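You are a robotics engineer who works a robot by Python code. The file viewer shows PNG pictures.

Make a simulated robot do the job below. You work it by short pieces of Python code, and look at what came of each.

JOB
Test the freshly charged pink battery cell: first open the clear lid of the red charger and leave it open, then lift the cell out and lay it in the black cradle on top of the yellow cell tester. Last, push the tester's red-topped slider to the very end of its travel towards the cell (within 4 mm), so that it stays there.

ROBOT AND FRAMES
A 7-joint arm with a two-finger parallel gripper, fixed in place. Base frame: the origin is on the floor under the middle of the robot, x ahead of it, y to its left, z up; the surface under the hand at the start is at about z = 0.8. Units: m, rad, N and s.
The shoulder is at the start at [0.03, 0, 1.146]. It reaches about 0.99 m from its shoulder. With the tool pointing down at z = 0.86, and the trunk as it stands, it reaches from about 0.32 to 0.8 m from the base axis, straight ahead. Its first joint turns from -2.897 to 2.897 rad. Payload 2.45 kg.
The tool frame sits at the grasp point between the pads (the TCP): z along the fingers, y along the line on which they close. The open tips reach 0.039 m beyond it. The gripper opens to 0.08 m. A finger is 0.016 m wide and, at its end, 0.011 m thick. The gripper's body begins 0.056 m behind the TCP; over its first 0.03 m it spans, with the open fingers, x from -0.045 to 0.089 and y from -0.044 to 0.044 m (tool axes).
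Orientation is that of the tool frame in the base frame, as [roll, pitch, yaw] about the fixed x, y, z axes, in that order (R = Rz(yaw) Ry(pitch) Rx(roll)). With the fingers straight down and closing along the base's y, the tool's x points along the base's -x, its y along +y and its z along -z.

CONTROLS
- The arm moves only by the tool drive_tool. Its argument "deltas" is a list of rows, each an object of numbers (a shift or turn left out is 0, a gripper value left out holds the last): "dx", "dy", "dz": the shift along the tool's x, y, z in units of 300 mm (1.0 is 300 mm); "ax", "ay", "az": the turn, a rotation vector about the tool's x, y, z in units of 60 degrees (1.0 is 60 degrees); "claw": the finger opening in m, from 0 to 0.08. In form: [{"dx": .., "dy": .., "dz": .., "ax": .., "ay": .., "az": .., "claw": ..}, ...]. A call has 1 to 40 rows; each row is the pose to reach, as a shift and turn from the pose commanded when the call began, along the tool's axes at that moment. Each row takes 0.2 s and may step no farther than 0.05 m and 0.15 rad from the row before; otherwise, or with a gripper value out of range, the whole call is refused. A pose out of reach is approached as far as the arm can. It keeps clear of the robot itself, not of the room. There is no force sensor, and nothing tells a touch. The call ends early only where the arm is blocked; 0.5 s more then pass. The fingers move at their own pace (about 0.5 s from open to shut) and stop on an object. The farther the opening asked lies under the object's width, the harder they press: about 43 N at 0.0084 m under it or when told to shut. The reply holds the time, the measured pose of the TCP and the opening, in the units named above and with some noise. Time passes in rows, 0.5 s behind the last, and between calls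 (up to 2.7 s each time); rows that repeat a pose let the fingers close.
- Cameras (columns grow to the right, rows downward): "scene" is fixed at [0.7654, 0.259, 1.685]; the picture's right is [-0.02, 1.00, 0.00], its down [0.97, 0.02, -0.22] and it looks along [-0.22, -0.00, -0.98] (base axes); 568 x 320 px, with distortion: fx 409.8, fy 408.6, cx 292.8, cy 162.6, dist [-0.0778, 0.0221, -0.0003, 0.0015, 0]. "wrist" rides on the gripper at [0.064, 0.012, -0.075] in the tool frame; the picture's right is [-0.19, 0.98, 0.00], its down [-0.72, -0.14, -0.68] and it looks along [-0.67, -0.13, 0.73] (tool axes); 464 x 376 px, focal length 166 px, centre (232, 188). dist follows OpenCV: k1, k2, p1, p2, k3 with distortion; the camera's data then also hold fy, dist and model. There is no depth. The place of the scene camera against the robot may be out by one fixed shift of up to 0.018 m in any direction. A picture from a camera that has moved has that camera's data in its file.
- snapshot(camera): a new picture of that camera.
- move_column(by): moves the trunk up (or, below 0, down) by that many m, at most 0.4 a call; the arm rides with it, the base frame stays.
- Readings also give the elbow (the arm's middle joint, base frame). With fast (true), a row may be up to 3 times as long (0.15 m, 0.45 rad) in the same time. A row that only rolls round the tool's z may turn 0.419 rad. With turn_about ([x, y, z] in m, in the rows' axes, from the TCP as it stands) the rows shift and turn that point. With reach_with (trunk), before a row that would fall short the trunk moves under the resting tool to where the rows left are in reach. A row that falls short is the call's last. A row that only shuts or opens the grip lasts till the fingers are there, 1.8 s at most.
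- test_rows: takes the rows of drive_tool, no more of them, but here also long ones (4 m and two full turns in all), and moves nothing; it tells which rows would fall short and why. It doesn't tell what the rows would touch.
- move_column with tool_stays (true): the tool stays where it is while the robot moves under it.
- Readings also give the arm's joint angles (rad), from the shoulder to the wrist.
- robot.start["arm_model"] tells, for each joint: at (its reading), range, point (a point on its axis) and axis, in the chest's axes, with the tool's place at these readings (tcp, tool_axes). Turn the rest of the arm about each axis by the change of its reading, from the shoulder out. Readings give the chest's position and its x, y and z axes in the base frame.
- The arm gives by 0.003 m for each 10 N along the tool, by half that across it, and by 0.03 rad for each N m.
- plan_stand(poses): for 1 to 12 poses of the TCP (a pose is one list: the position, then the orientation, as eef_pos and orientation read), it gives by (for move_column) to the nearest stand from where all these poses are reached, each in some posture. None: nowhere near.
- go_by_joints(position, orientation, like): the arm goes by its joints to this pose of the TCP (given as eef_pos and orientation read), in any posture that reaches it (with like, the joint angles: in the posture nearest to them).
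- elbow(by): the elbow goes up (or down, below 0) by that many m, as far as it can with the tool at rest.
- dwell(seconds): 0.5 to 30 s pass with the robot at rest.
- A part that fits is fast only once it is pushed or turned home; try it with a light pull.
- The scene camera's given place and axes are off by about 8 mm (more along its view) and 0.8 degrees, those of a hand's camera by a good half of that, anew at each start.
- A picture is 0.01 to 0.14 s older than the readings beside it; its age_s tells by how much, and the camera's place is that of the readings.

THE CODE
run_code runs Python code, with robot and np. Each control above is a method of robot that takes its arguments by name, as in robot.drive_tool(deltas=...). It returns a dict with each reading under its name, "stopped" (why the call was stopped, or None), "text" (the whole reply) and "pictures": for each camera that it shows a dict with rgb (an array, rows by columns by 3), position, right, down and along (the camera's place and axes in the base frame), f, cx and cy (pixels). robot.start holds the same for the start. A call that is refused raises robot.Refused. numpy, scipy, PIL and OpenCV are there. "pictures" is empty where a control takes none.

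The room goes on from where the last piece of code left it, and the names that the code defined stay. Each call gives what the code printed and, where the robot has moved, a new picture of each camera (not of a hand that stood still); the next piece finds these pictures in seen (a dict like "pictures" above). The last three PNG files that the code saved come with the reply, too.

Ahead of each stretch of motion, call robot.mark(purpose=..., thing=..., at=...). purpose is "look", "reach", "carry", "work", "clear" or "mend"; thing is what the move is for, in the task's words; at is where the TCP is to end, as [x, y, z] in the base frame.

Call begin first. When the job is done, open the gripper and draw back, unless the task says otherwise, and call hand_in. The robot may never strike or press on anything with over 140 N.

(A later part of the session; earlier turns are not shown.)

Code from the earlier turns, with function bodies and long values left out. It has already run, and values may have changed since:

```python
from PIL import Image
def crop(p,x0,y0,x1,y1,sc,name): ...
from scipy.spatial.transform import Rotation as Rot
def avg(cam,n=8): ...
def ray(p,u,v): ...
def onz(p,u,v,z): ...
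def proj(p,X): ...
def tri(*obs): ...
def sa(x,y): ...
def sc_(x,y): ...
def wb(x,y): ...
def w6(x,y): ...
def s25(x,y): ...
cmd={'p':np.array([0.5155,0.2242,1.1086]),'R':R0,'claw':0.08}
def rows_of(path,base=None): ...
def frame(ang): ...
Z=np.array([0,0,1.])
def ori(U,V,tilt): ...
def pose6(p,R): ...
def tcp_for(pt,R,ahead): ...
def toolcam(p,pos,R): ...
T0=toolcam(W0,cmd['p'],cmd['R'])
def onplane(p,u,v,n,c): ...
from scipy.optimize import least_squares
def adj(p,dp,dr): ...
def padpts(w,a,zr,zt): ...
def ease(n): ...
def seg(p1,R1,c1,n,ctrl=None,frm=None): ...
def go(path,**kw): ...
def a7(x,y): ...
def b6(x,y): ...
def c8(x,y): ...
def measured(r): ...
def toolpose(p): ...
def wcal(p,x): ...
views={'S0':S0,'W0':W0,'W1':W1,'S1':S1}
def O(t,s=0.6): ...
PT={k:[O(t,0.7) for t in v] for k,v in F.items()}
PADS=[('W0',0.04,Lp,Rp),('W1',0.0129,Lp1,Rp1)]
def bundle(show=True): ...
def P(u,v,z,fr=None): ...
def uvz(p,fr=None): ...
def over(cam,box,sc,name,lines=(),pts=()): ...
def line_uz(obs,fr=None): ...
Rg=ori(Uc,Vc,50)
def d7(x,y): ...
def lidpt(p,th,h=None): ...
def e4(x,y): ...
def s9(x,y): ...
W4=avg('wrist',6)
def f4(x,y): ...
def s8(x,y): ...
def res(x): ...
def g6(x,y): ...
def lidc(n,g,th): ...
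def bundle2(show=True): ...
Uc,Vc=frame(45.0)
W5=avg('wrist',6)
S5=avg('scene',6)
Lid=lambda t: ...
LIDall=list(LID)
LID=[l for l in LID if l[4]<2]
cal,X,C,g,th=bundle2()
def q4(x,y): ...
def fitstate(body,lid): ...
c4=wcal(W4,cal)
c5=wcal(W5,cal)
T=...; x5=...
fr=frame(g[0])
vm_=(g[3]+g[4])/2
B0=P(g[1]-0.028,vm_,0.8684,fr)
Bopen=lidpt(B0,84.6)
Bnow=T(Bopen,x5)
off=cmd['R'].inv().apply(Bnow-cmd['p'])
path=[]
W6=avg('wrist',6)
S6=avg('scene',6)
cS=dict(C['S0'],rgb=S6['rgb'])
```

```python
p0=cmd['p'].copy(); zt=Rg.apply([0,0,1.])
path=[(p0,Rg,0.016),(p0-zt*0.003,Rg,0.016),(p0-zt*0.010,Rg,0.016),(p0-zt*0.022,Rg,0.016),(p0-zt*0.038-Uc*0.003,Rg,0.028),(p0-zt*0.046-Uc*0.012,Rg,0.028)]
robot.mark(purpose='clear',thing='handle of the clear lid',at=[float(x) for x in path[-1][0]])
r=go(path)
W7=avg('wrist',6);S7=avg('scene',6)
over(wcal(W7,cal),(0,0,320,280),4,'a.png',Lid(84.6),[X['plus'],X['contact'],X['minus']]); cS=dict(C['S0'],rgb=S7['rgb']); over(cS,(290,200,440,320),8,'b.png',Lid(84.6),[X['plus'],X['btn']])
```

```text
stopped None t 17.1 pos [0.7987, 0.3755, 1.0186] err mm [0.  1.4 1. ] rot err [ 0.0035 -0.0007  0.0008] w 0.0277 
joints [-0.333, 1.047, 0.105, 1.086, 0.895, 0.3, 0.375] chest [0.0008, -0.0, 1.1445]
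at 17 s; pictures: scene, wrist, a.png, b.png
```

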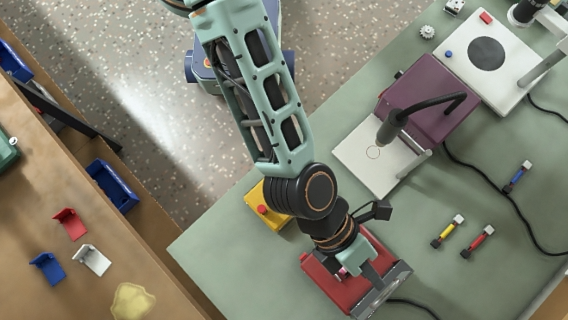

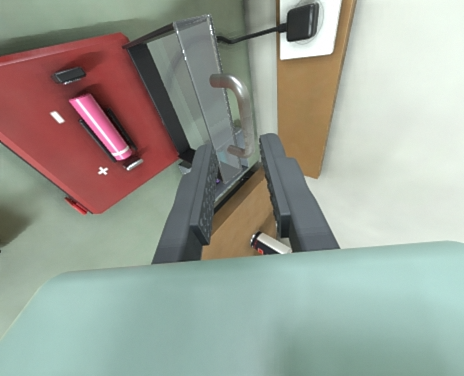

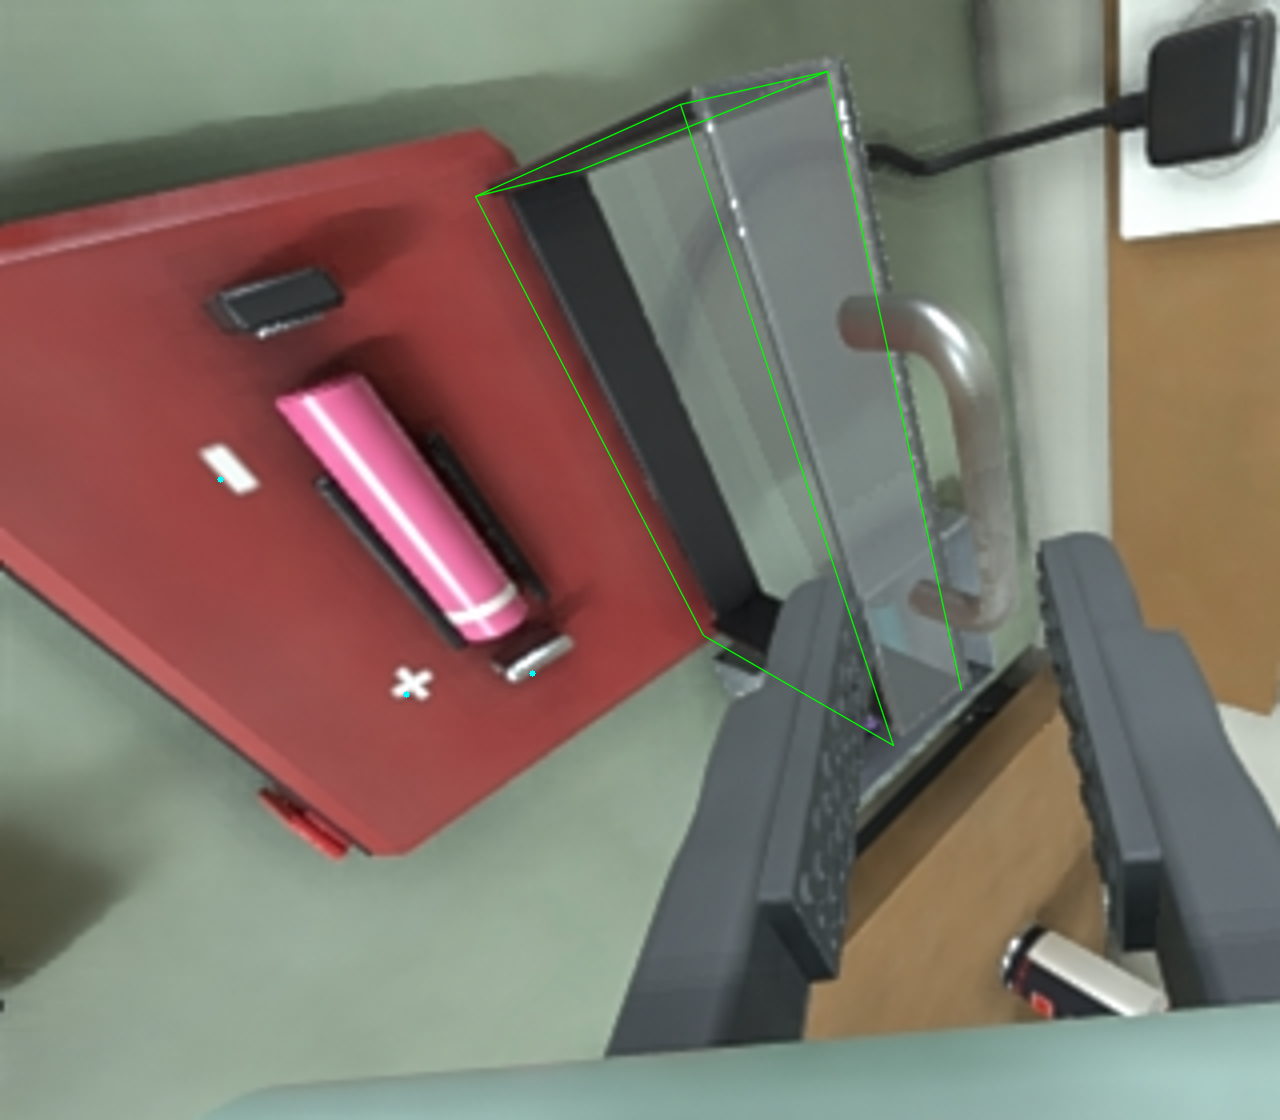

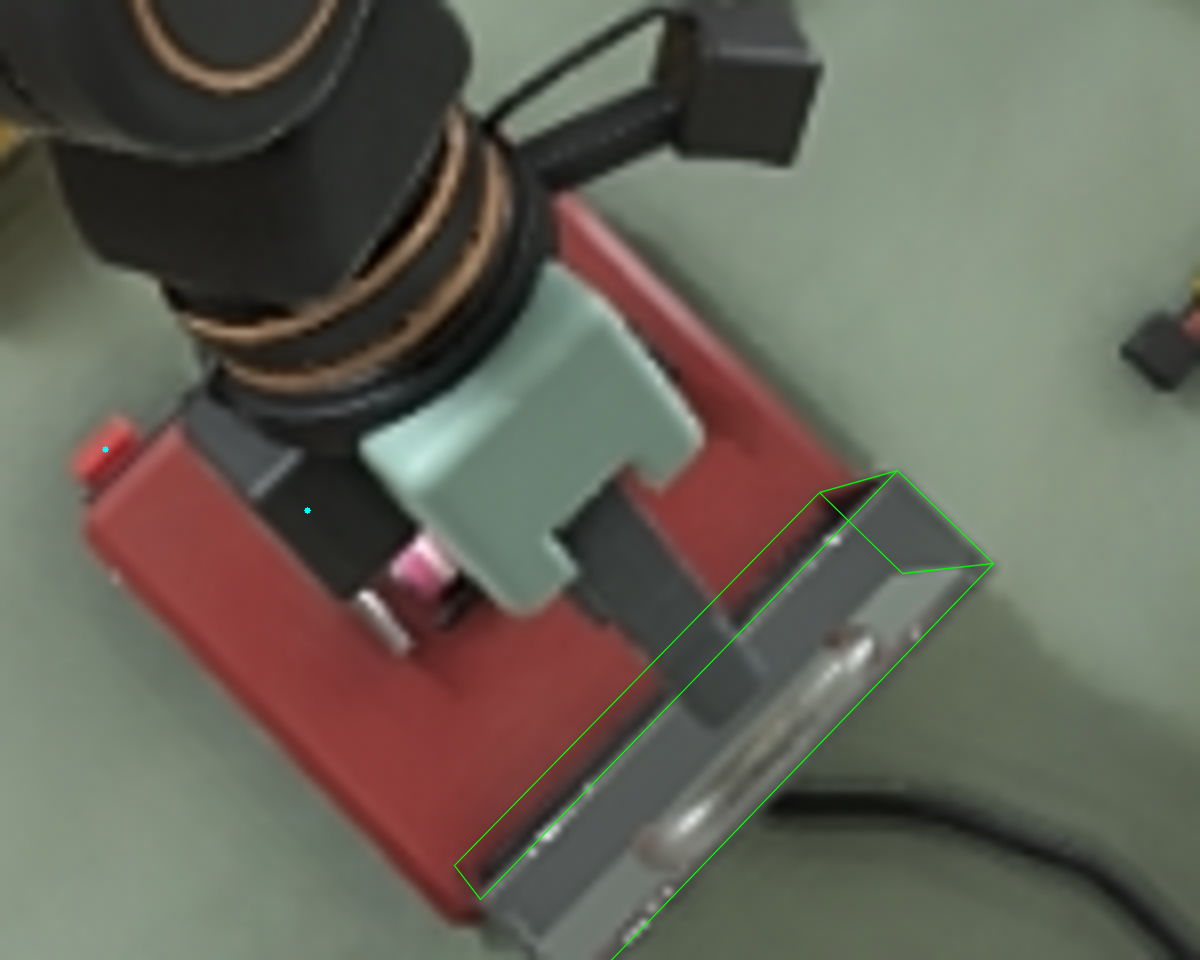

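```python
views.update(W6=W6,W7=W7)
PT['plus']+=[('W6',*q4(244,833),.4),('W7',*q4(412,683),.4)]
PT['minus']=[o for o in PT['minus'] if o[0]!='W1']+[('W7',*q4(229,469),.4)]
PT['contact']+=[('W6',*q4(412,793),.8),('W7',*q4(539,659),.8)]
PT['crailF+']=[('W3',*e4(366,383),1),('W6',*q4(86,606),1),('W7',*q4(325,484),1)]
PT['crailF-']=[('W3',*e4(427,570),1),('W6',*q4(304,783),1),('W7',*q4(460,643),1)]
PT['crailB+']=[('W6',*q4(252,533),1),('W7',*q4(436,440),1)]
PT['plugA']+=[('W6',*q4(1131,260),1),('W7',*q4(1121,239),1)]
LID+=[('FRt','S0',s8(992,565),.7,2),('FRb','S0',s8(898,472),.7,2),('FRt','W6',q4(722,30),1.2,2),('FRb','W6',q4(453,76),1.2,2),('BRb','W6',q4(305,215),1.5,2),('FRt','W7',q4(843,60),1.2,2),('FRb','W7',q4(695,90),1.2,2),('BRb','W7',q4(488,190),1.5,2)]
cal,X,C,g,th=bundle2()
crop(W7,50,55,160,185,9,'a.png'); crop(W6,0,75,130,215,8,'b.png')
```

```text
wrist [-0.0078 -0.005   0.0024  0.0046 -0.0025 -0.0038] scene [ 0.0001  0.0046  0.001  -0.0118 -0.0102  0.0013] pad [0.0073 0.0599 0.001 ] tips [0.0381 0.0213 0.0164] cost 27.791449046809696 318
dv ['W0', 'W1', 'W2', 'W3', 'W4', 'W6', 'W7'] [[ 0.   0.4  0.2  0.9 -0.5  0.4]
 [ 0.5  1.  -0.1  0.   0.1  0.1]
 [-0.1  0.3 -0.2  0.   0.1  0.6]
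 [ 0.1  0.1 -0.3  0.3  0.6 -0.2]
 [-0.  -0.1 -0.1 -0.2  0.1 -0.2]
 [ 0.2 -0.4 -0.1 -0.2 -0.4  0.3]
 [-0.3 -1.1  0.5 -1.2  0.2 -0.1]]
lid [44.9478  0.7648  0.8734 -0.3621 -0.2331  0.8759  0.8479  0.8752  0.8488] [ 0.     29.6165 84.5904]
slider top [0.685  0.1901 0.8766] uvz [ 0.6188 -0.35    0.8766] [0.0, 0.1]
rail1 end [0.6417 0.2146 0.8442] uvz [ 0.6055 -0.302   0.8442] [0.2, 0.2, 0.4]
rail2 end [0.6611 0.2335 0.8442] uvz [ 0.6326 -0.3024  0.8442] [0.2, 0.2, 0.1]
rail1 st [0.6082 0.2477 0.8456] uvz [ 0.6052 -0.2549  0.8456] [0.5, 0.0, 0.8]
rail2 st [0.6275 0.2668 0.8452] uvz [ 0.6324 -0.2551  0.8452] [0.3, 0.4, 0.7]
stop [0.6113 0.2629 0.854 ] uvz [ 0.6182 -0.2463  0.854 ] [0.1, 0.1]
tester c1 [0.6601 0.15   0.8347] uvz [ 0.5728 -0.3606  0.8347] [0.0, 0.0]
tester c2 [0.7232 0.2162 0.8367] uvz [ 0.6642 -0.3585  0.8367] [0.1, 0.2]
tester c3 [0.6217 0.3163 0.8355] uvz [ 0.6633 -0.216   0.8355] [0.2, 0.2]
handle L [0.7523 0.2928 0.8648] uvz [ 0.7389 -0.3249  0.8648] [0.2, 0.3]
handle R [0.7132 0.3316 0.8657] uvz [ 0.7388 -0.2698  0.8657] [0.4, 0.4]
handle Lroot [0.7725 0.3086 0.8677] uvz [ 0.7645 -0.328   0.8677] [0.3, 0.1, 0.3]
handle Rroot [0.7305 0.3512 0.8672] uvz [ 0.7649 -0.2682  0.8672] [0.2, 0.3, 0.4]
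cell + [0.804  0.3509 0.8601] uvz [ 0.8167 -0.3204  0.8601] [0.1, 0.2]
btn [0.7759 0.2747 0.826 ] uvz [ 0.7429 -0.3544  0.826 ] [0.2, 0.2]
white c [0.5484 0.3339 0.8087] uvz [ 0.6239 -0.1517  0.8087] [0.4, 0.3]
white c2 [0.6535 0.4387 0.8128] uvz [ 0.7723 -0.1519  0.8128] [0.2, 0.2]
circle [0.5493 0.4248 0.8135] uvz [ 0.6888 -0.088   0.8135] [0.1, 0.0]
plus [0.7895 0.3249 0.8458] uvz [ 0.788  -0.3285  0.8458] [0.1, 0.2, 0.2, 0.1, 0.3]
minus [0.7486 0.3694 0.8463] uvz [ 0.7906 -0.2682  0.8463] [0.1, 0.1, 0.1, 0.1]
band [0.8005 0.3544 0.8599] uvz [ 0.8166 -0.3154  0.8599] [0.3, 0.4]
contact [0.8131 0.3416 0.865 ] uvz [ 0.8165 -0.3334  0.865 ] [0.5, 0.4, 0.9, 2.1, 0.9, 0.4]
plugA [0.9962 0.574  0.8925] uvz [ 1.1103 -0.2986  0.8925] [0.3, 0.3, 0.4, 0.2, 0.2]
boardA [1.1823 0.4024 0.8788] uvz [ 1.1206 -0.5515  0.8788] [0.6, 0.3, 1.0]
boardB [1.1884 0.4048 0.986 ] uvz [ 1.1266 -0.5541  0.986 ] [0.2, 0.1, 0.5, 0.7]
crailF+ [0.7638 0.3723 0.85  ] uvz [ 0.8033 -0.2768  0.85  ] [0.2, 0.2, 0.2]
crailF- [0.7974 0.339  0.8493] uvz [ 0.8035 -0.3242  0.8493] [0.3, 0.5, 0.7]
crailB+ [0.7831 0.3916 0.8498] uvz [ 0.8306 -0.2768  0.8498] [0.4, 0.5]
[0.4, 0.5, 0.4, 0.1, 1.1, 0.5, 0.5, 0.7, 0.6, 0.8, 1.0, 0.6, 0.7, 0.4, 0.3, 0.5, 0.5, 1.3, 0.4, 0.1, 0.3, 0.2, 1.0, 0.3, 0.5, 1.0]
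at 17 s; pictures: a.png, b.png
```

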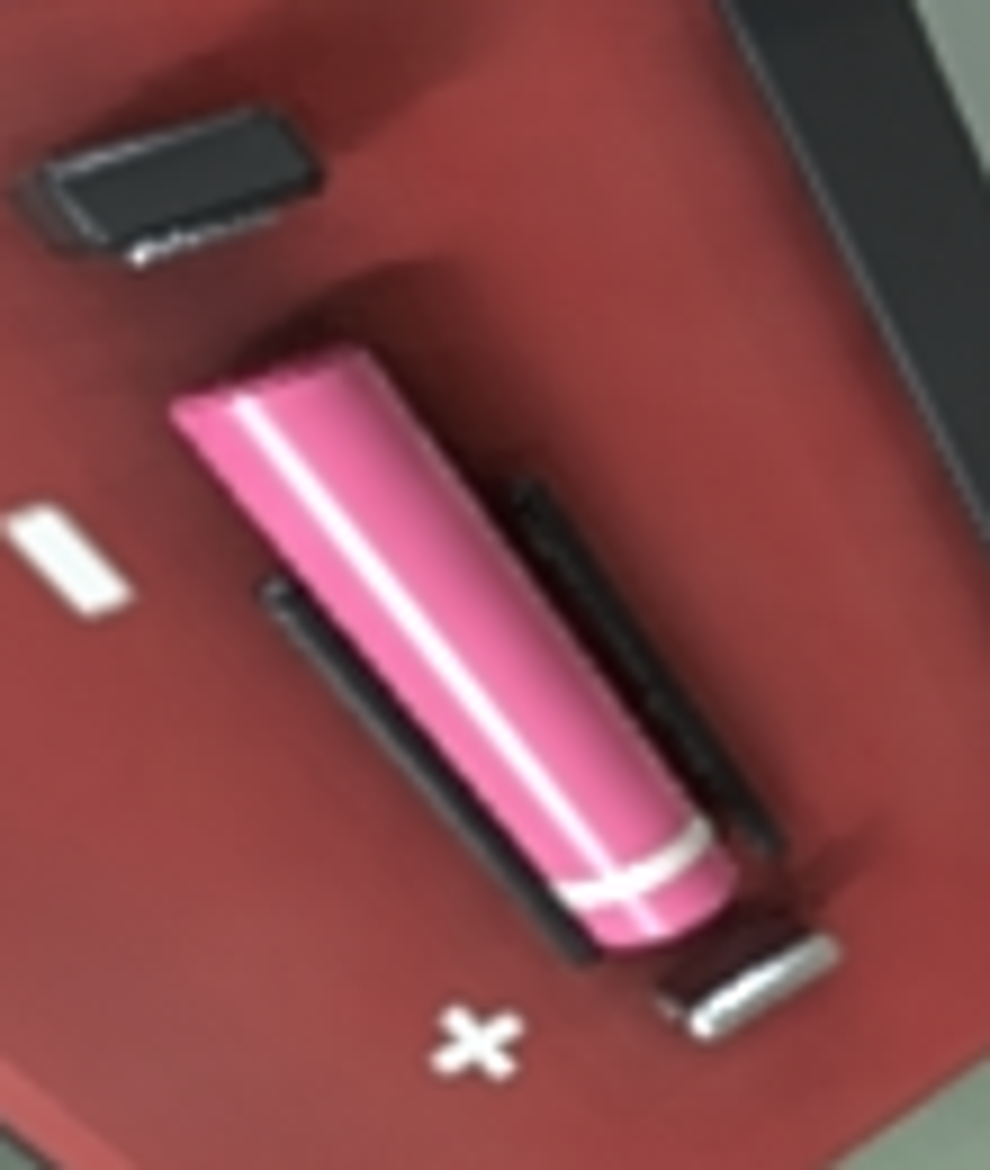

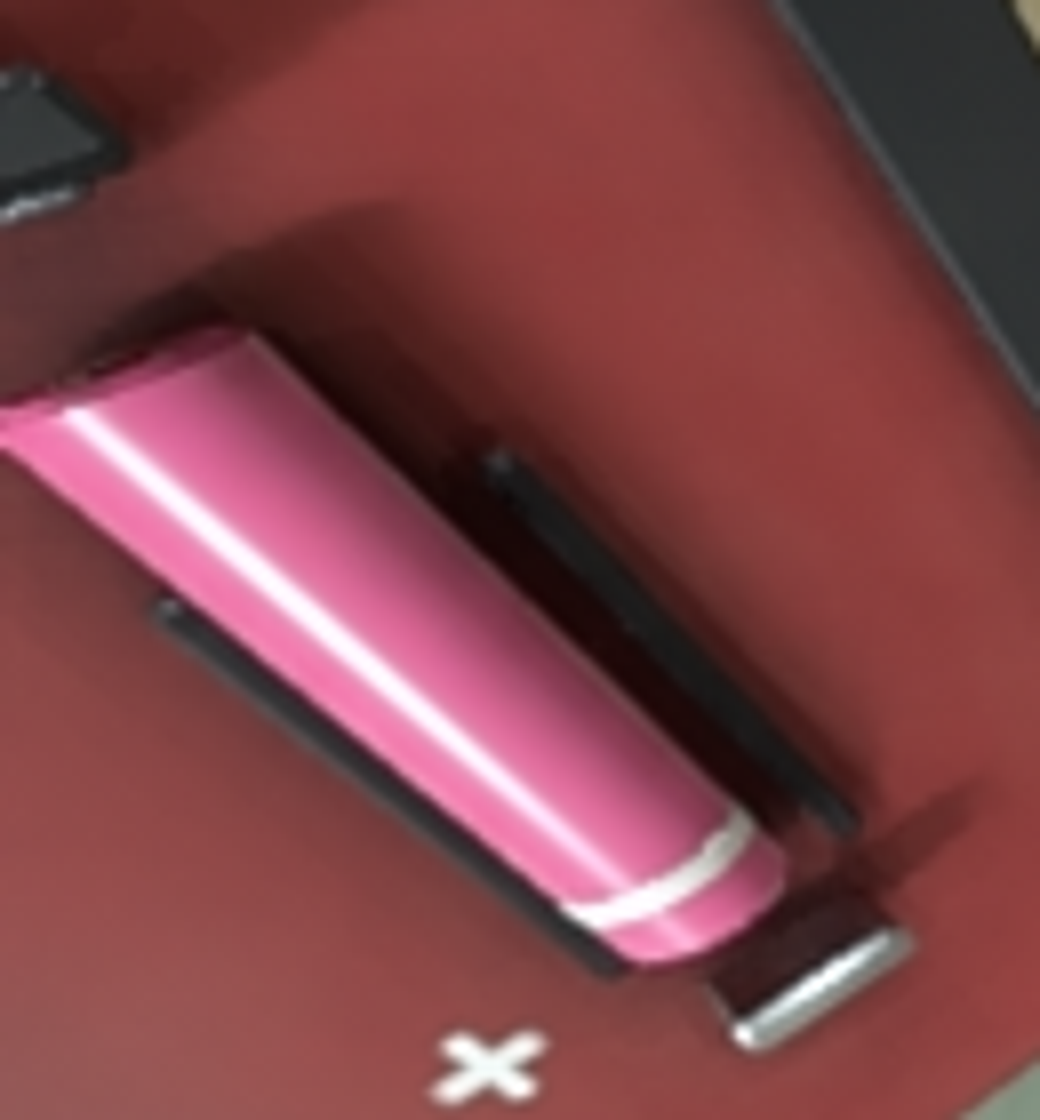

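```python
def cyl_fit(c,edge,floor,fr=None,r=None):
    a,b=fr or (Uc,Vc)
    def res(x):
        p0=P(x[0],-0.29,floor+x[1],(a,b)); ax=b+a*x[2]; ax/=np.linalg.norm(ax); out=[]
        for uv in edge:
            o,d=ray(c,*uv); n=np.cross(d,ax); n/=np.linalg.norm(n); out.append(abs((p0-o)@n)-x[1])
        return np.r_[out,x[2]*0.001]*1000
    u0=np.mean([uvz(onz(c,*uv,floor+0.009),(a,b))[0] for uv in edge])
    o=least_squares(res,[u0,0.009,0],x_scale=0.01); return o.x,np.round(o.fun,2)
def h9(x,y): return (50+x/9,55+y/9)
def h8(x,y): return (x/8,75+y/8)
print(cyl_fit(C['W7'],[h9(172,415),h9(556,890),h9(368,352),h9(708,822)],0.846))
print(cyl_fit(C['W6'],[h8(0,445),h8(560,905),h8(252,333),h8(745,812)],0.846))
for n,uv,z in [('end-',h9(270,385),0.864),('end+',h9(668,935),0.864),('blockface',h9(205,240),0.861),('block',h9(180,180),0.862)]: print(n,uvz(onz(C['W7'],*uv,z)))
for n,uv,z in [('end-',h8(130,388),0.864),('end+',h8(710,945),0.864)]: print(n,uvz(onz(C['W6'],*uv,z)))
for t in (13,15,16,17,18):
    R=ori(Uc,Vc,t); print(t,robot.test_rows(deltas=rows_of([(tcp_for(P(0.816,-0.266,0.855),R,0.015),R,0.03)]))['text'][:110])
```

```text
(array([ 0.8149,  0.0092, -0.0051]), array([-0.2 ,  0.19, -0.2 ,  0.2 , -0.01]))
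(array([ 0.8146,  0.0092, -0.0058]), array([-0.08,  0.08, -0.08,  0.08, -0.01]))
end- [ 0.813  -0.2592  0.864 ]
end+ [ 0.8112 -0.3218  0.864 ]
blockface [ 0.8166 -0.2479  0.861 ]
block [ 0.8178 -0.2435  0.862 ]
end- [ 0.8149 -0.2598  0.864 ]
end+ [ 0.8125 -0.3221  0.864 ]
13 would fall short: row 1 (row 1: the arm is stretched; short by 0.005 m and 0.017 rad; the last pose is in reac
15 every row is in reach
16 every row is in reach
17 every row is in reach
18 every row is in reach
at 17 s; pictures: scene, wrist
```

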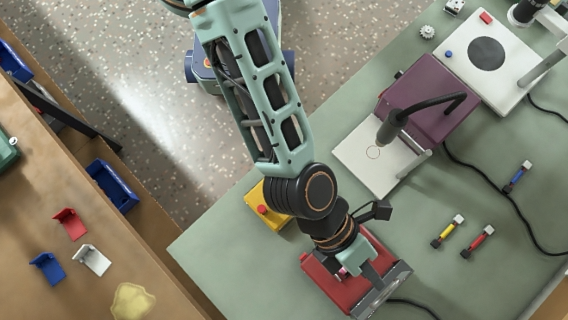

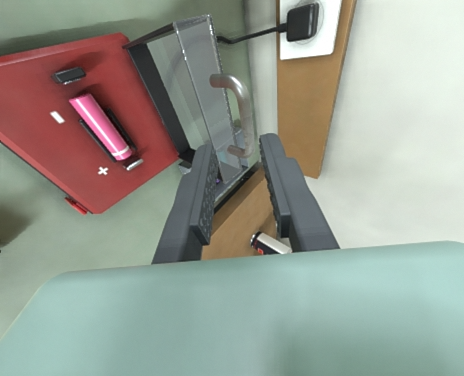

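```python
Rc=ori(Uc,Vc,16.5); G=P(0.8147,-0.2645,0.8552)
pre=tcp_for(G,Rc,0.0155+0.03)
path=seg(pre,Rc,0.028,10,ctrl=[P(0.785,-0.275,0.98)])
print(robot.test_rows(deltas=rows_of(path))['text'])
robot.mark(purpose='reach',thing='pink battery cell',at=[float(x) for x in tcp_for(G,Rc,0.0155)])
r=go(path)
W8=avg('wrist',6);S8=avg('scene',6)
crop(W8,130,40,330,270,5,'a.png'); crop(S8,290,200,440,320,6,'b.png')
```

```text
every row is in reach
stopped None t 19.6 pos [0.7527, 0.3804, 0.9006] err mm [-1.3  0.5  1.8] rot err [ 0.0033 -0.0004  0.0008] w 0.0277 
joints [-0.585, 1.335, -0.396, 0.674, 0.579, 0.93, 1.026] chest [0.0008, 0.0002, 1.1445]
at 20 s; pictures: scene, wrist, a.png, b.png
```

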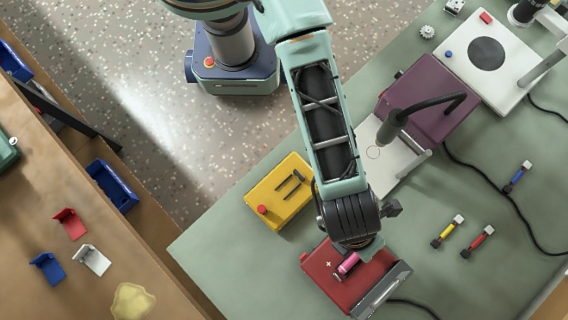

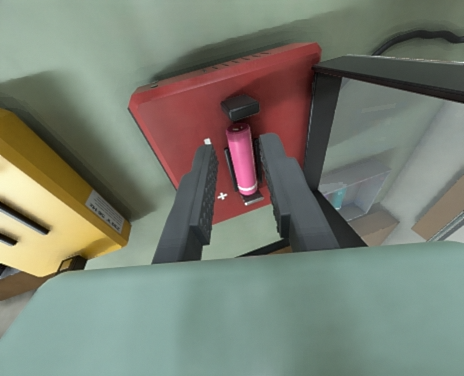

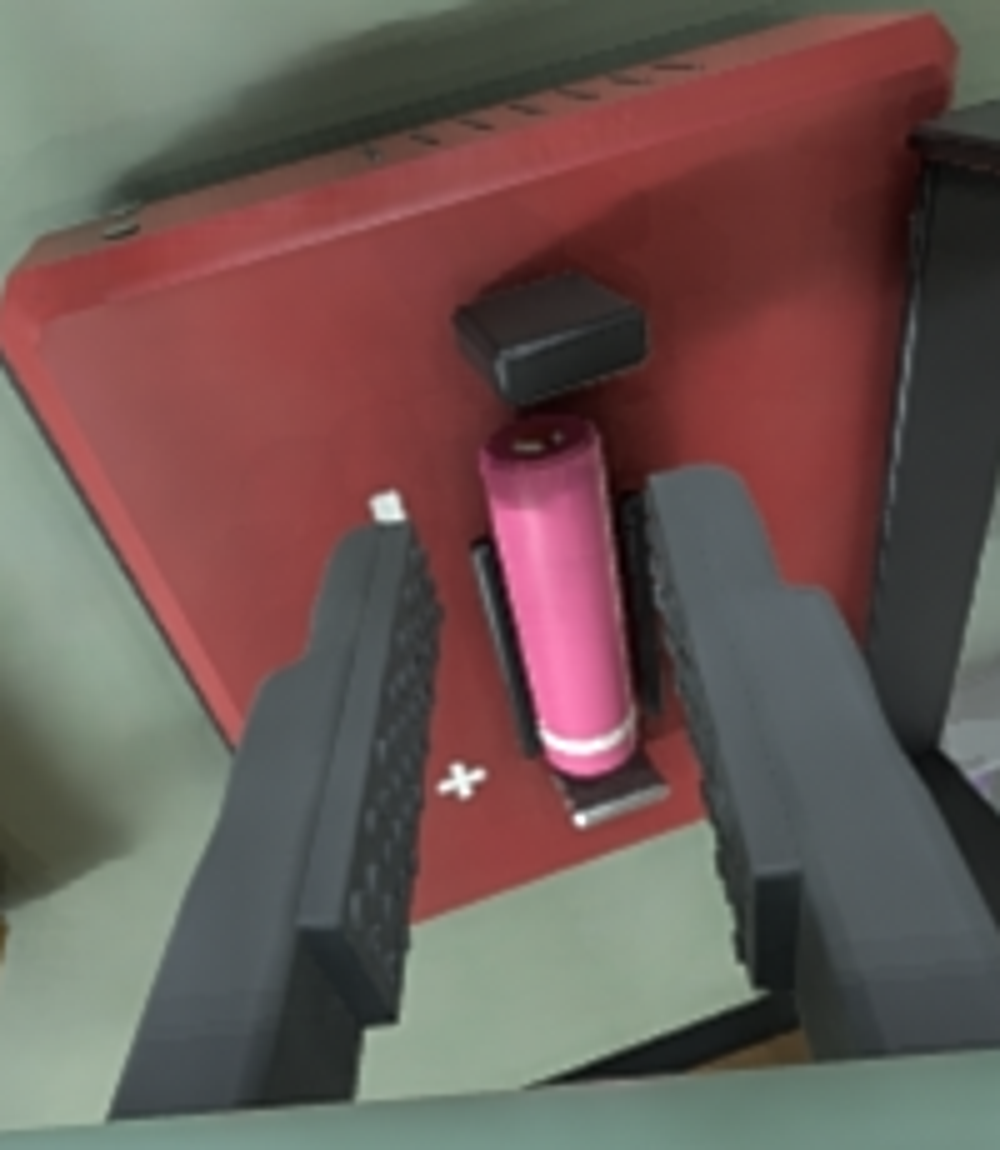

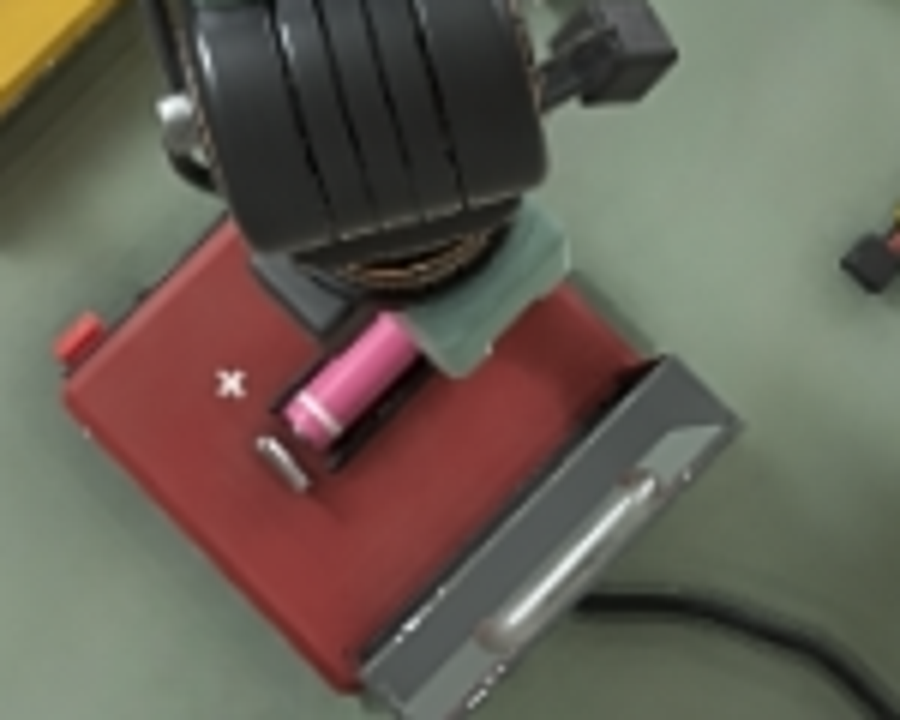

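```python
def k5(x,y): return (130+x/5,40+y/5)
views['W8']=W8
PT['plus']+=[('W8',*k5(461,780),.3)]
PT['contact']+=[('W8',*k5(620,806),.8)]
PT['crailF+']+=[('W8',*k5(484,550),1)]
PT['crailF-']+=[('W8',*k5(530,752),1)]
PT['crailB+']+=[('W8',*k5(633,503),1)]
LID+=[('BRb','W8',k5(908,137),1.5,2)]
PADS.append(('W8',0.01385,np.array([k5(408,520),k5(442,612),k5(337,925),k5(398,1022)]),np.array([k5(645,478),(np.nan,np.nan),k5(757,877),k5(757,987)])))
cal,X,C,g,th=bundle2(False)
for k in ('plus','minus','crailF+','crailB+','contact'): print(k,uvz(X[k]),[round(float(np.linalg.norm(proj(C[v],X[k])[0]-[u_,v_])),1) for v,u_,v_,s in PT[k]])
def truetool(c):
    cT=adj(T0,cal[:3],cal[3:6]); Rm=Rot.from_matrix(np.stack([cT['right'],cT['down'],cT['along']],1))
    R=Rot.from_matrix(np.stack([c['right'],c['down'],c['along']],1))*Rm.inv(); return c['position']-R.apply(cT['position']),R
pos,R=truetool(C['W8']); print('tool',uvz(pos),'cmd',uvz(cmd['p']),(R*cmd['R'].inv()).as_rotvec())
fl=(X['plus'][2]+X['minus'][2])/2
xc,e=cyl_fit(C['W8'],[k5(481,470),k5(540,735),k5(600,435),k5(637,715)],fl); print(fl,xc,e)
print('end face',uvz(onz(C['W8'],*k5(541,438),fl+xc[1])))
def circ(cu,cv,cz,r): return [P(cu+r*np.cos(a),cv,cz+r*np.sin(a)) for a in np.linspace(0,2*np.pi,30)]
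over(C['W8'],(190,80,290,220),8,'a.png',[circ(xc[0],-0.2595,fl+xc[1],xc[1]),circ(xc[0],-0.322,fl+xc[1],xc[1])],[X['crailF+'],X['plus']])
```

```text
wrist [-0.0077 -0.005   0.0026  0.004  -0.0032 -0.0032] scene [-0.0015  0.0036 -0.     -0.0107 -0.0122  0.0004] pad [0.0073 0.06   0.001 ] tips [0.0383 0.0215 0.0166 0.022 ] cost 32.13837047488275 352
dv ['W0', 'W1', 'W2', 'W3', 'W4', 'W6', 'W7', 'W8'] [[ 0.   0.3  0.1  0.8 -0.4  0.4]
 [ 0.6  1.  -0.1 -0.   0.1 -0. ]
 [-0.   0.2 -0.2  0.   0.1  0.6]
 [ 0.1 -0.  -0.3  0.2  0.5 -0.2]
 [ 0.  -0.2 -0.1 -0.3  0.  -0.3]
 [ 0.2 -0.7 -0.1 -0.3 -0.5  0.2]
 [-0.3 -1.3  0.6 -1.2  0.3 -0.3]
 [-0.4  0.5 -0.1  0.3  0.3  0.4]]
lid [44.8781  0.7652  0.8735 -0.3612 -0.2324  0.876   0.8482  0.8759  0.8496] [ 0.     29.5547 84.3773]
plus [ 0.7881 -0.3286  0.846 ] [0.2, 0.3, 0.1, 0.1, 0.3, 0.1]
minus [ 0.7907 -0.2683  0.8463] [0.1, 0.1, 0.2, 0.1]
crailF+ [ 0.8035 -0.277   0.85  ] [0.1, 0.4, 0.2, 0.4]
crailB+ [ 0.8306 -0.2771  0.8498] [0.5, 0.5, 0.2]
contact [ 0.8166 -0.3337  0.8642] [0.6, 0.9, 0.8, 2.6, 0.7, 0.1, 0.7]
tool [ 0.8002 -0.2625  0.9008] cmd [ 0.8018 -0.2645  0.8988] [ 0.0017 -0.0015 -0.0025]
0.8461849451720103 [ 0.8147  0.0094 -0.0008] [-0.2   0.2  -0.21  0.21 -0.  ]
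end face [ 0.8153 -0.2589  0.8555]
at 20 s; pictures: a.png
```

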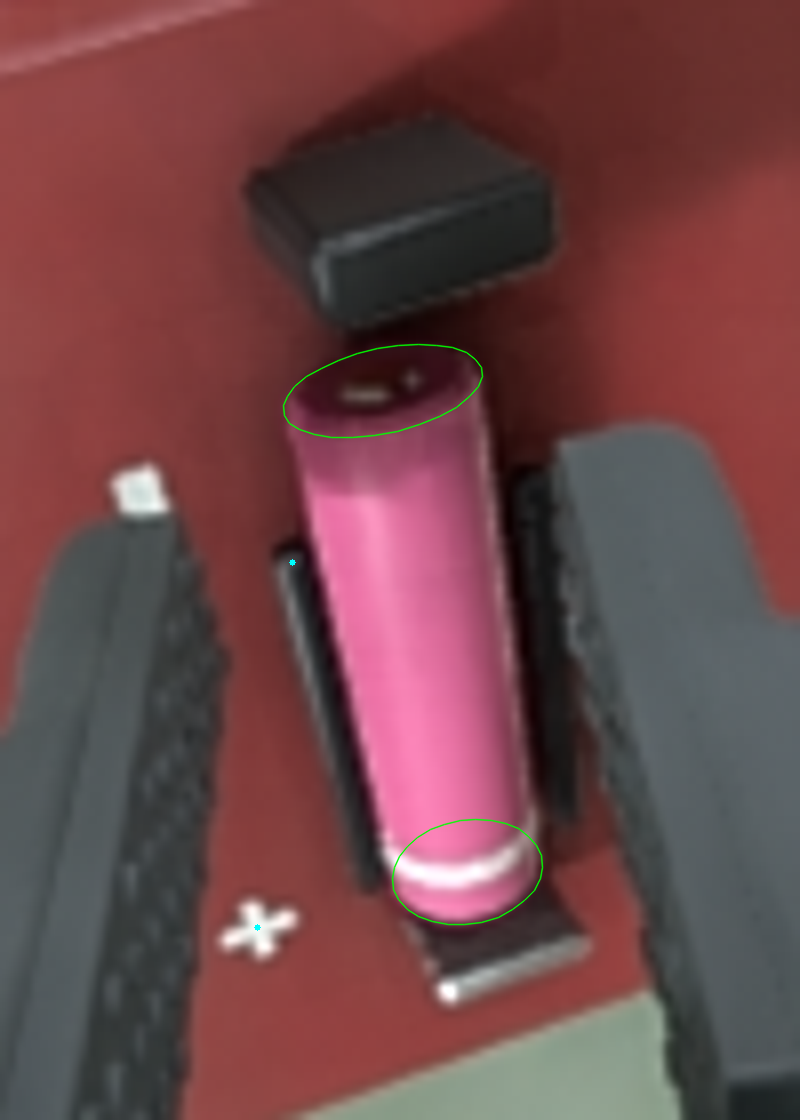

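```python
corr=-(pos-cmd['p'])*0.9
G=P(0.8150,-0.2655,0.8554)
path=seg(tcp_for(G,Rc,0.0182)+corr,Rc,0.023,5)
path+=[(tcp_for(G,Rc,0.017)+corr,Rc,0.013),(tcp_for(G,Rc,0.0158)+corr,Rc,0.013),(tcp_for(G,Rc,0.0158)+corr,Rc,0.013)]
print(robot.test_rows(deltas=rows_of(path))['text'])
robot.mark(purpose='reach',thing='pink battery cell',at=[float(x) for x in path[-1][0]])
r=go(path)
W9=avg('wrist',6);S9=avg('scene',6)
crop(W9,170,80,310,260,7,'a.png'); crop(S9,290,200,440,320,6,'b.png')
```

```text
every row is in reach
stopped None t 21.3 pos [0.7631, 0.3857, 0.8713] err mm [-0.   0.6  2.5] rot err [-0.001  -0.0004  0.0008] w 0.0172 
joints [-0.55, 1.466, -0.405, 0.463, 0.565, 0.99, 1.086] chest [0.0003, -0.0001, 1.1445]
at 21 s; pictures: scene, wrist, a.png, b.png
```

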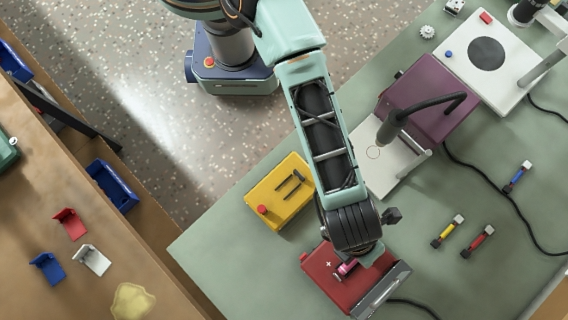

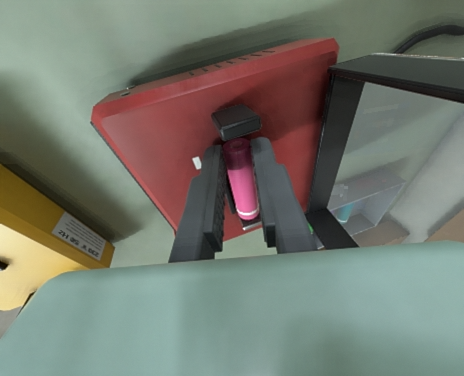

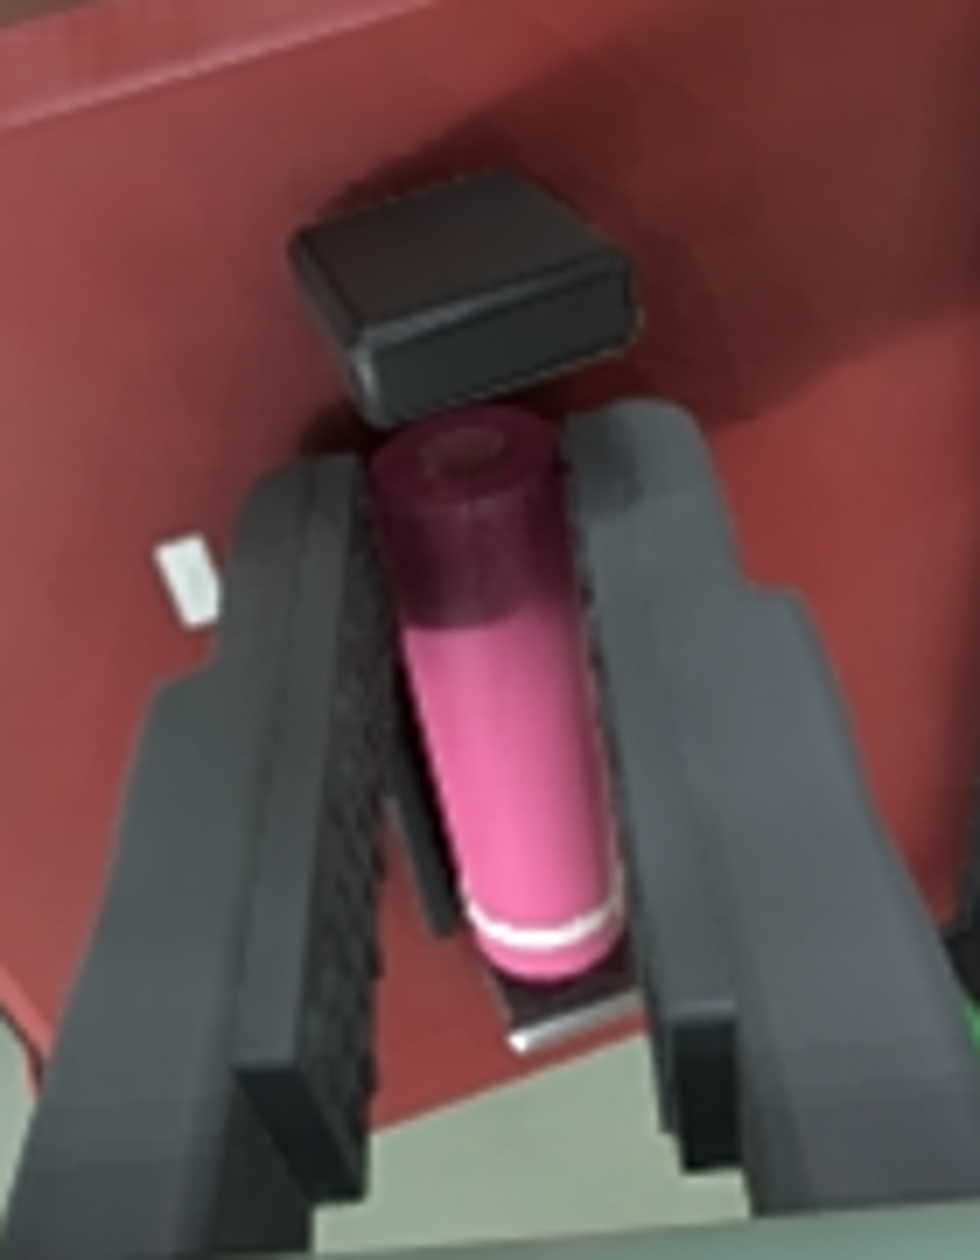

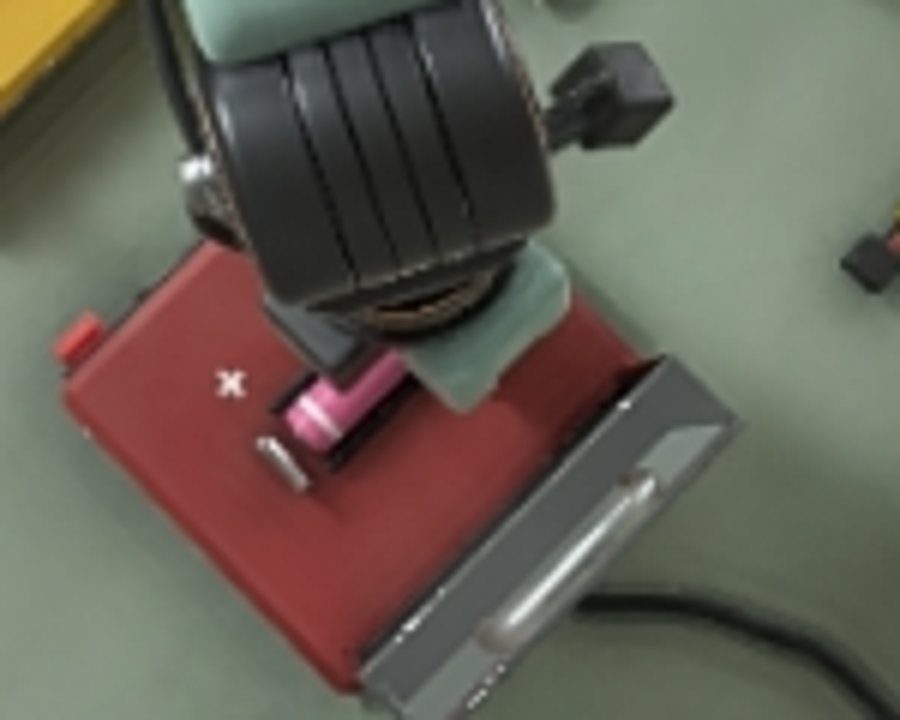

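```python
def m7(x,y): return (170+x/7,80+y/7)
camT=adj(T0,cal[:3],cal[3:6])
for n,uv in dict(Ltip=m7(360,457),Rtip=m7(565,416),Lroot=m7(295,1066),Rroot=m7(673,1020)).items(): print(n,onplane(camT,*uv,[1,0,0],0.0073))
c9=wcal(W9,cal); pos9,R9=toolpose(W9)
print('minus',proj(c9,X['minus']),m7(190,580),'contact',proj(c9,X['contact']))
e=onz(c9,*m7(467,452),0.8554); print('end',uvz(e),'in tool',R9.inv().apply(e-pos9))
o,d=ray(c9,*m7(467,452)); e=o+d*((-0.2589-o@Vc)/(d@Vc)); print('end (by v)',uvz(e),R9.inv().apply(e-pos9))
print(cyl_fit(c9,[m7(372,480),m7(468,905),m7(563,450),m7(624,885)],fl))
# tester
for k in ('rail1 st','rail2 st','rail1 end','rail2 end','stop','slider top','tester c1','tester c2','tester c3'): print(k,uvz(X[k]))
crop(W8,0,160,140,290,8,'a.png')
```

```text
Ltip [ 0.0073 -0.0089  0.0181]
Rtip [0.0073 0.0089 0.0191]
Lroot [ 0.0073 -0.0091 -0.0417]
Rroot [ 0.0073  0.0093 -0.0414]
minus [[197.203  162.5313]] (197.14285714285714, 162.85714285714286) contact [[253.9751 226.1416]]
end [ 0.8171 -0.2597  0.8554] in tool [0.0065 0.0003 0.0173]
end (by v) [ 0.8167 -0.2589  0.8569] [0.0073 0.0005 0.0158]
(array([0.8167, 0.0088, 0.0089]), array([-0.52,  0.51, -0.54,  0.53,  0.01]))
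rail1 st [ 0.6054 -0.255   0.8453]
rail2 st [ 0.6326 -0.2551  0.845 ]
rail1 end [ 0.6057 -0.3021  0.8441]
rail2 end [ 0.6328 -0.3024  0.8441]
stop [ 0.6184 -0.2464  0.8538]
slider top [ 0.6189 -0.3499  0.8766]
tester c1 [ 0.573  -0.3606  0.8346]
tester c2 [ 0.6643 -0.3585  0.8368]
tester c3 [ 0.6635 -0.2161  0.8353]
at 21 s; pictures: a.png
```

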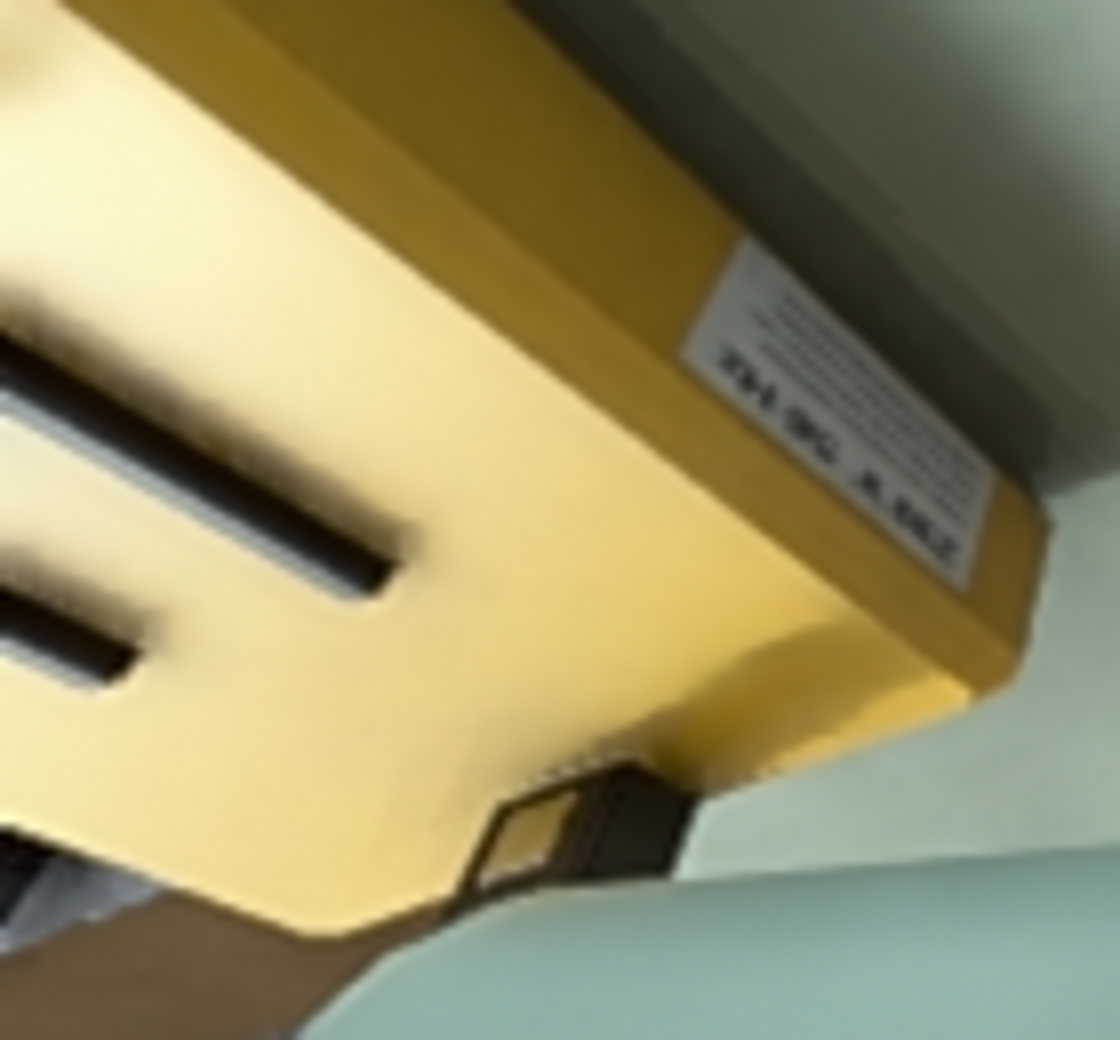

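```python
p0=cmd['p'].copy()
path=seg(p0+Z*0.04-Uc*0.012,Rc,0.013,6,ctrl=[p0+Z*0.025])
robot.mark(purpose='carry',thing='pink battery cell to the black cradle of the tester',at=[float(x) for x in P(0.619,-0.261,0.866)])
r=go(path)
W10=avg('wrist',6)
a=np.array(Image.fromarray(W9['rgb']).crop((195,110,285,250)).resize((630,980),Image.BICUBIC)); b=np.array(Image.fromarray(W10['rgb']).crop((195,110,285,250)).resize((630,980),Image.BICUBIC))
Image.fromarray(np.hstack([a,b])).save('a.png')
```

```text
stopped None t 23.1 pos [0.7552, 0.3773, 0.9103] err mm [0.5 0.7 1.5] rot err [0.0018 0.001  0.0008] w 0.0172 
joints [-0.576, 1.325, -0.391, 0.667, 0.567, 0.946, 1.03] chest [0.0006, -0.0, 1.1445]
at 23 s; pictures: scene, wrist, a.png
```

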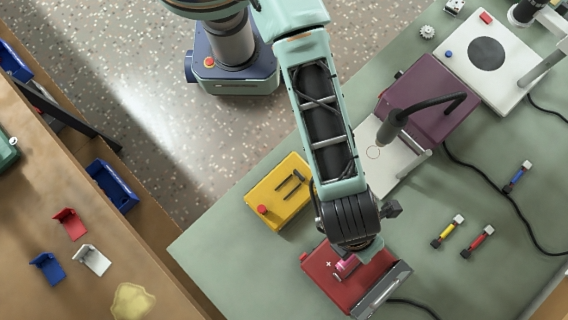

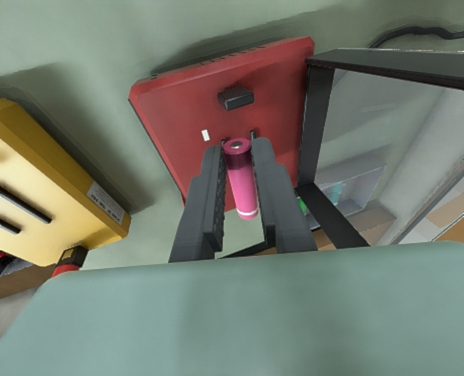

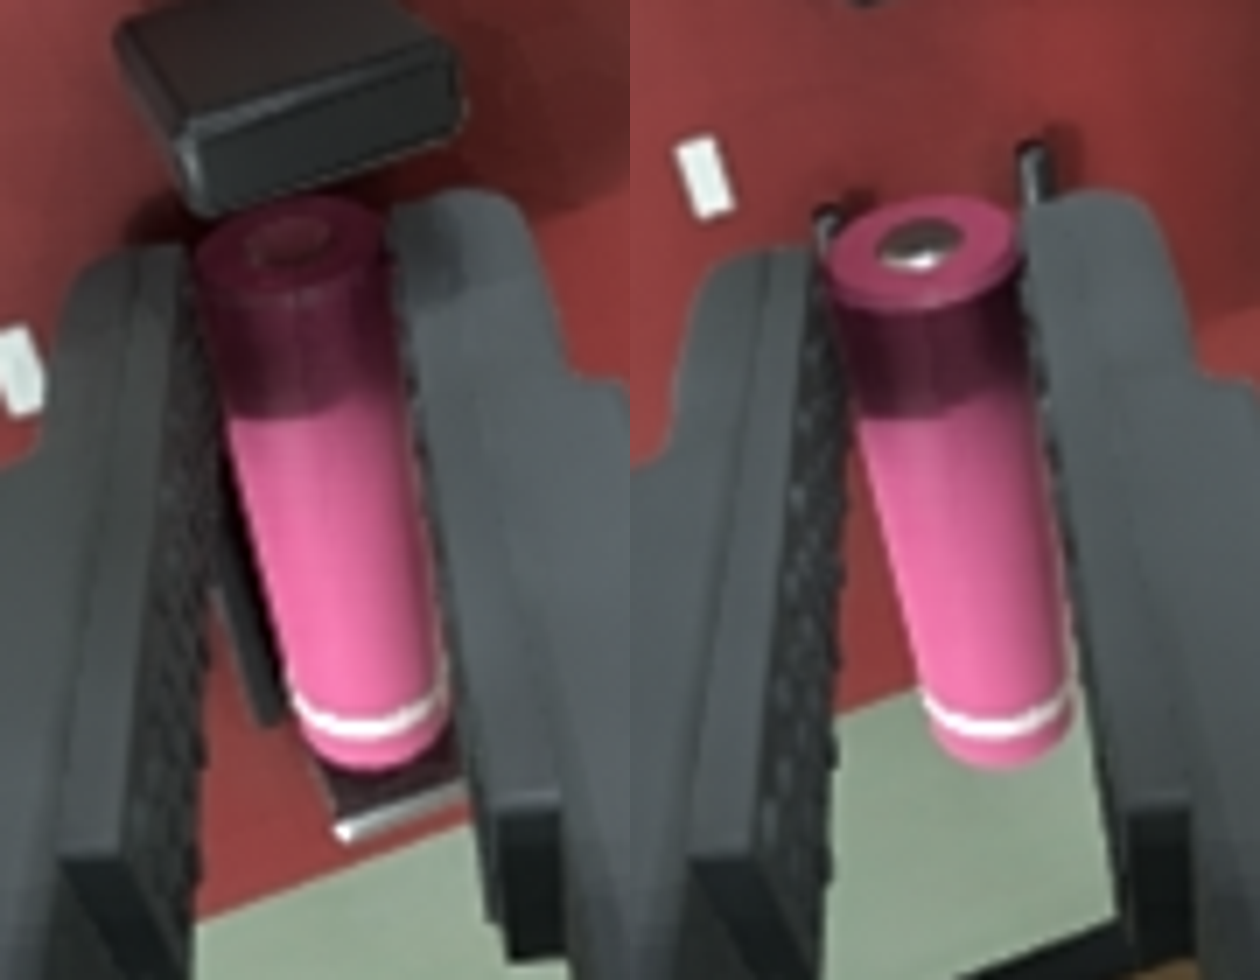

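```python
Rv=ori(Uc,Vc,0)
Gt=P(0.6191,-0.2608,0.8487)
hov=tcp_for(Gt,Rv,0.0168)+Z*0.022
path=seg(hov,Rv,0.013,10,ctrl=[P(0.74,-0.263,0.93),P(0.625,-0.261,0.925)])
print(robot.test_rows(deltas=rows_of(path))['text'])
robot.mark(purpose='carry',thing='pink battery cell to the black cradle of the tester',at=[float(x) for x in tcp_for(Gt,Rv,0.0168)])
r=go(path)
W11=avg('wrist',6);S11=avg('scene',6)
crop(W11,160,60,320,260,6,'a.png'); crop(S11,230,130,350,250,7,'b.png')
```

```text
every row is in reach
stopped None t 25.5 pos [0.6233, 0.2538, 0.8878] err mm [1.1 0.4 0.3] rot err [ 0.0004 -0.0032 -0.0002] w 0.0172 
joints [-0.663, 1.026, -0.421, 1.41, 0.504, 0.81, 0.859] chest [0.0014, 0.001, 1.1462]
at 25 s; pictures: scene, wrist, a.png, b.png
```

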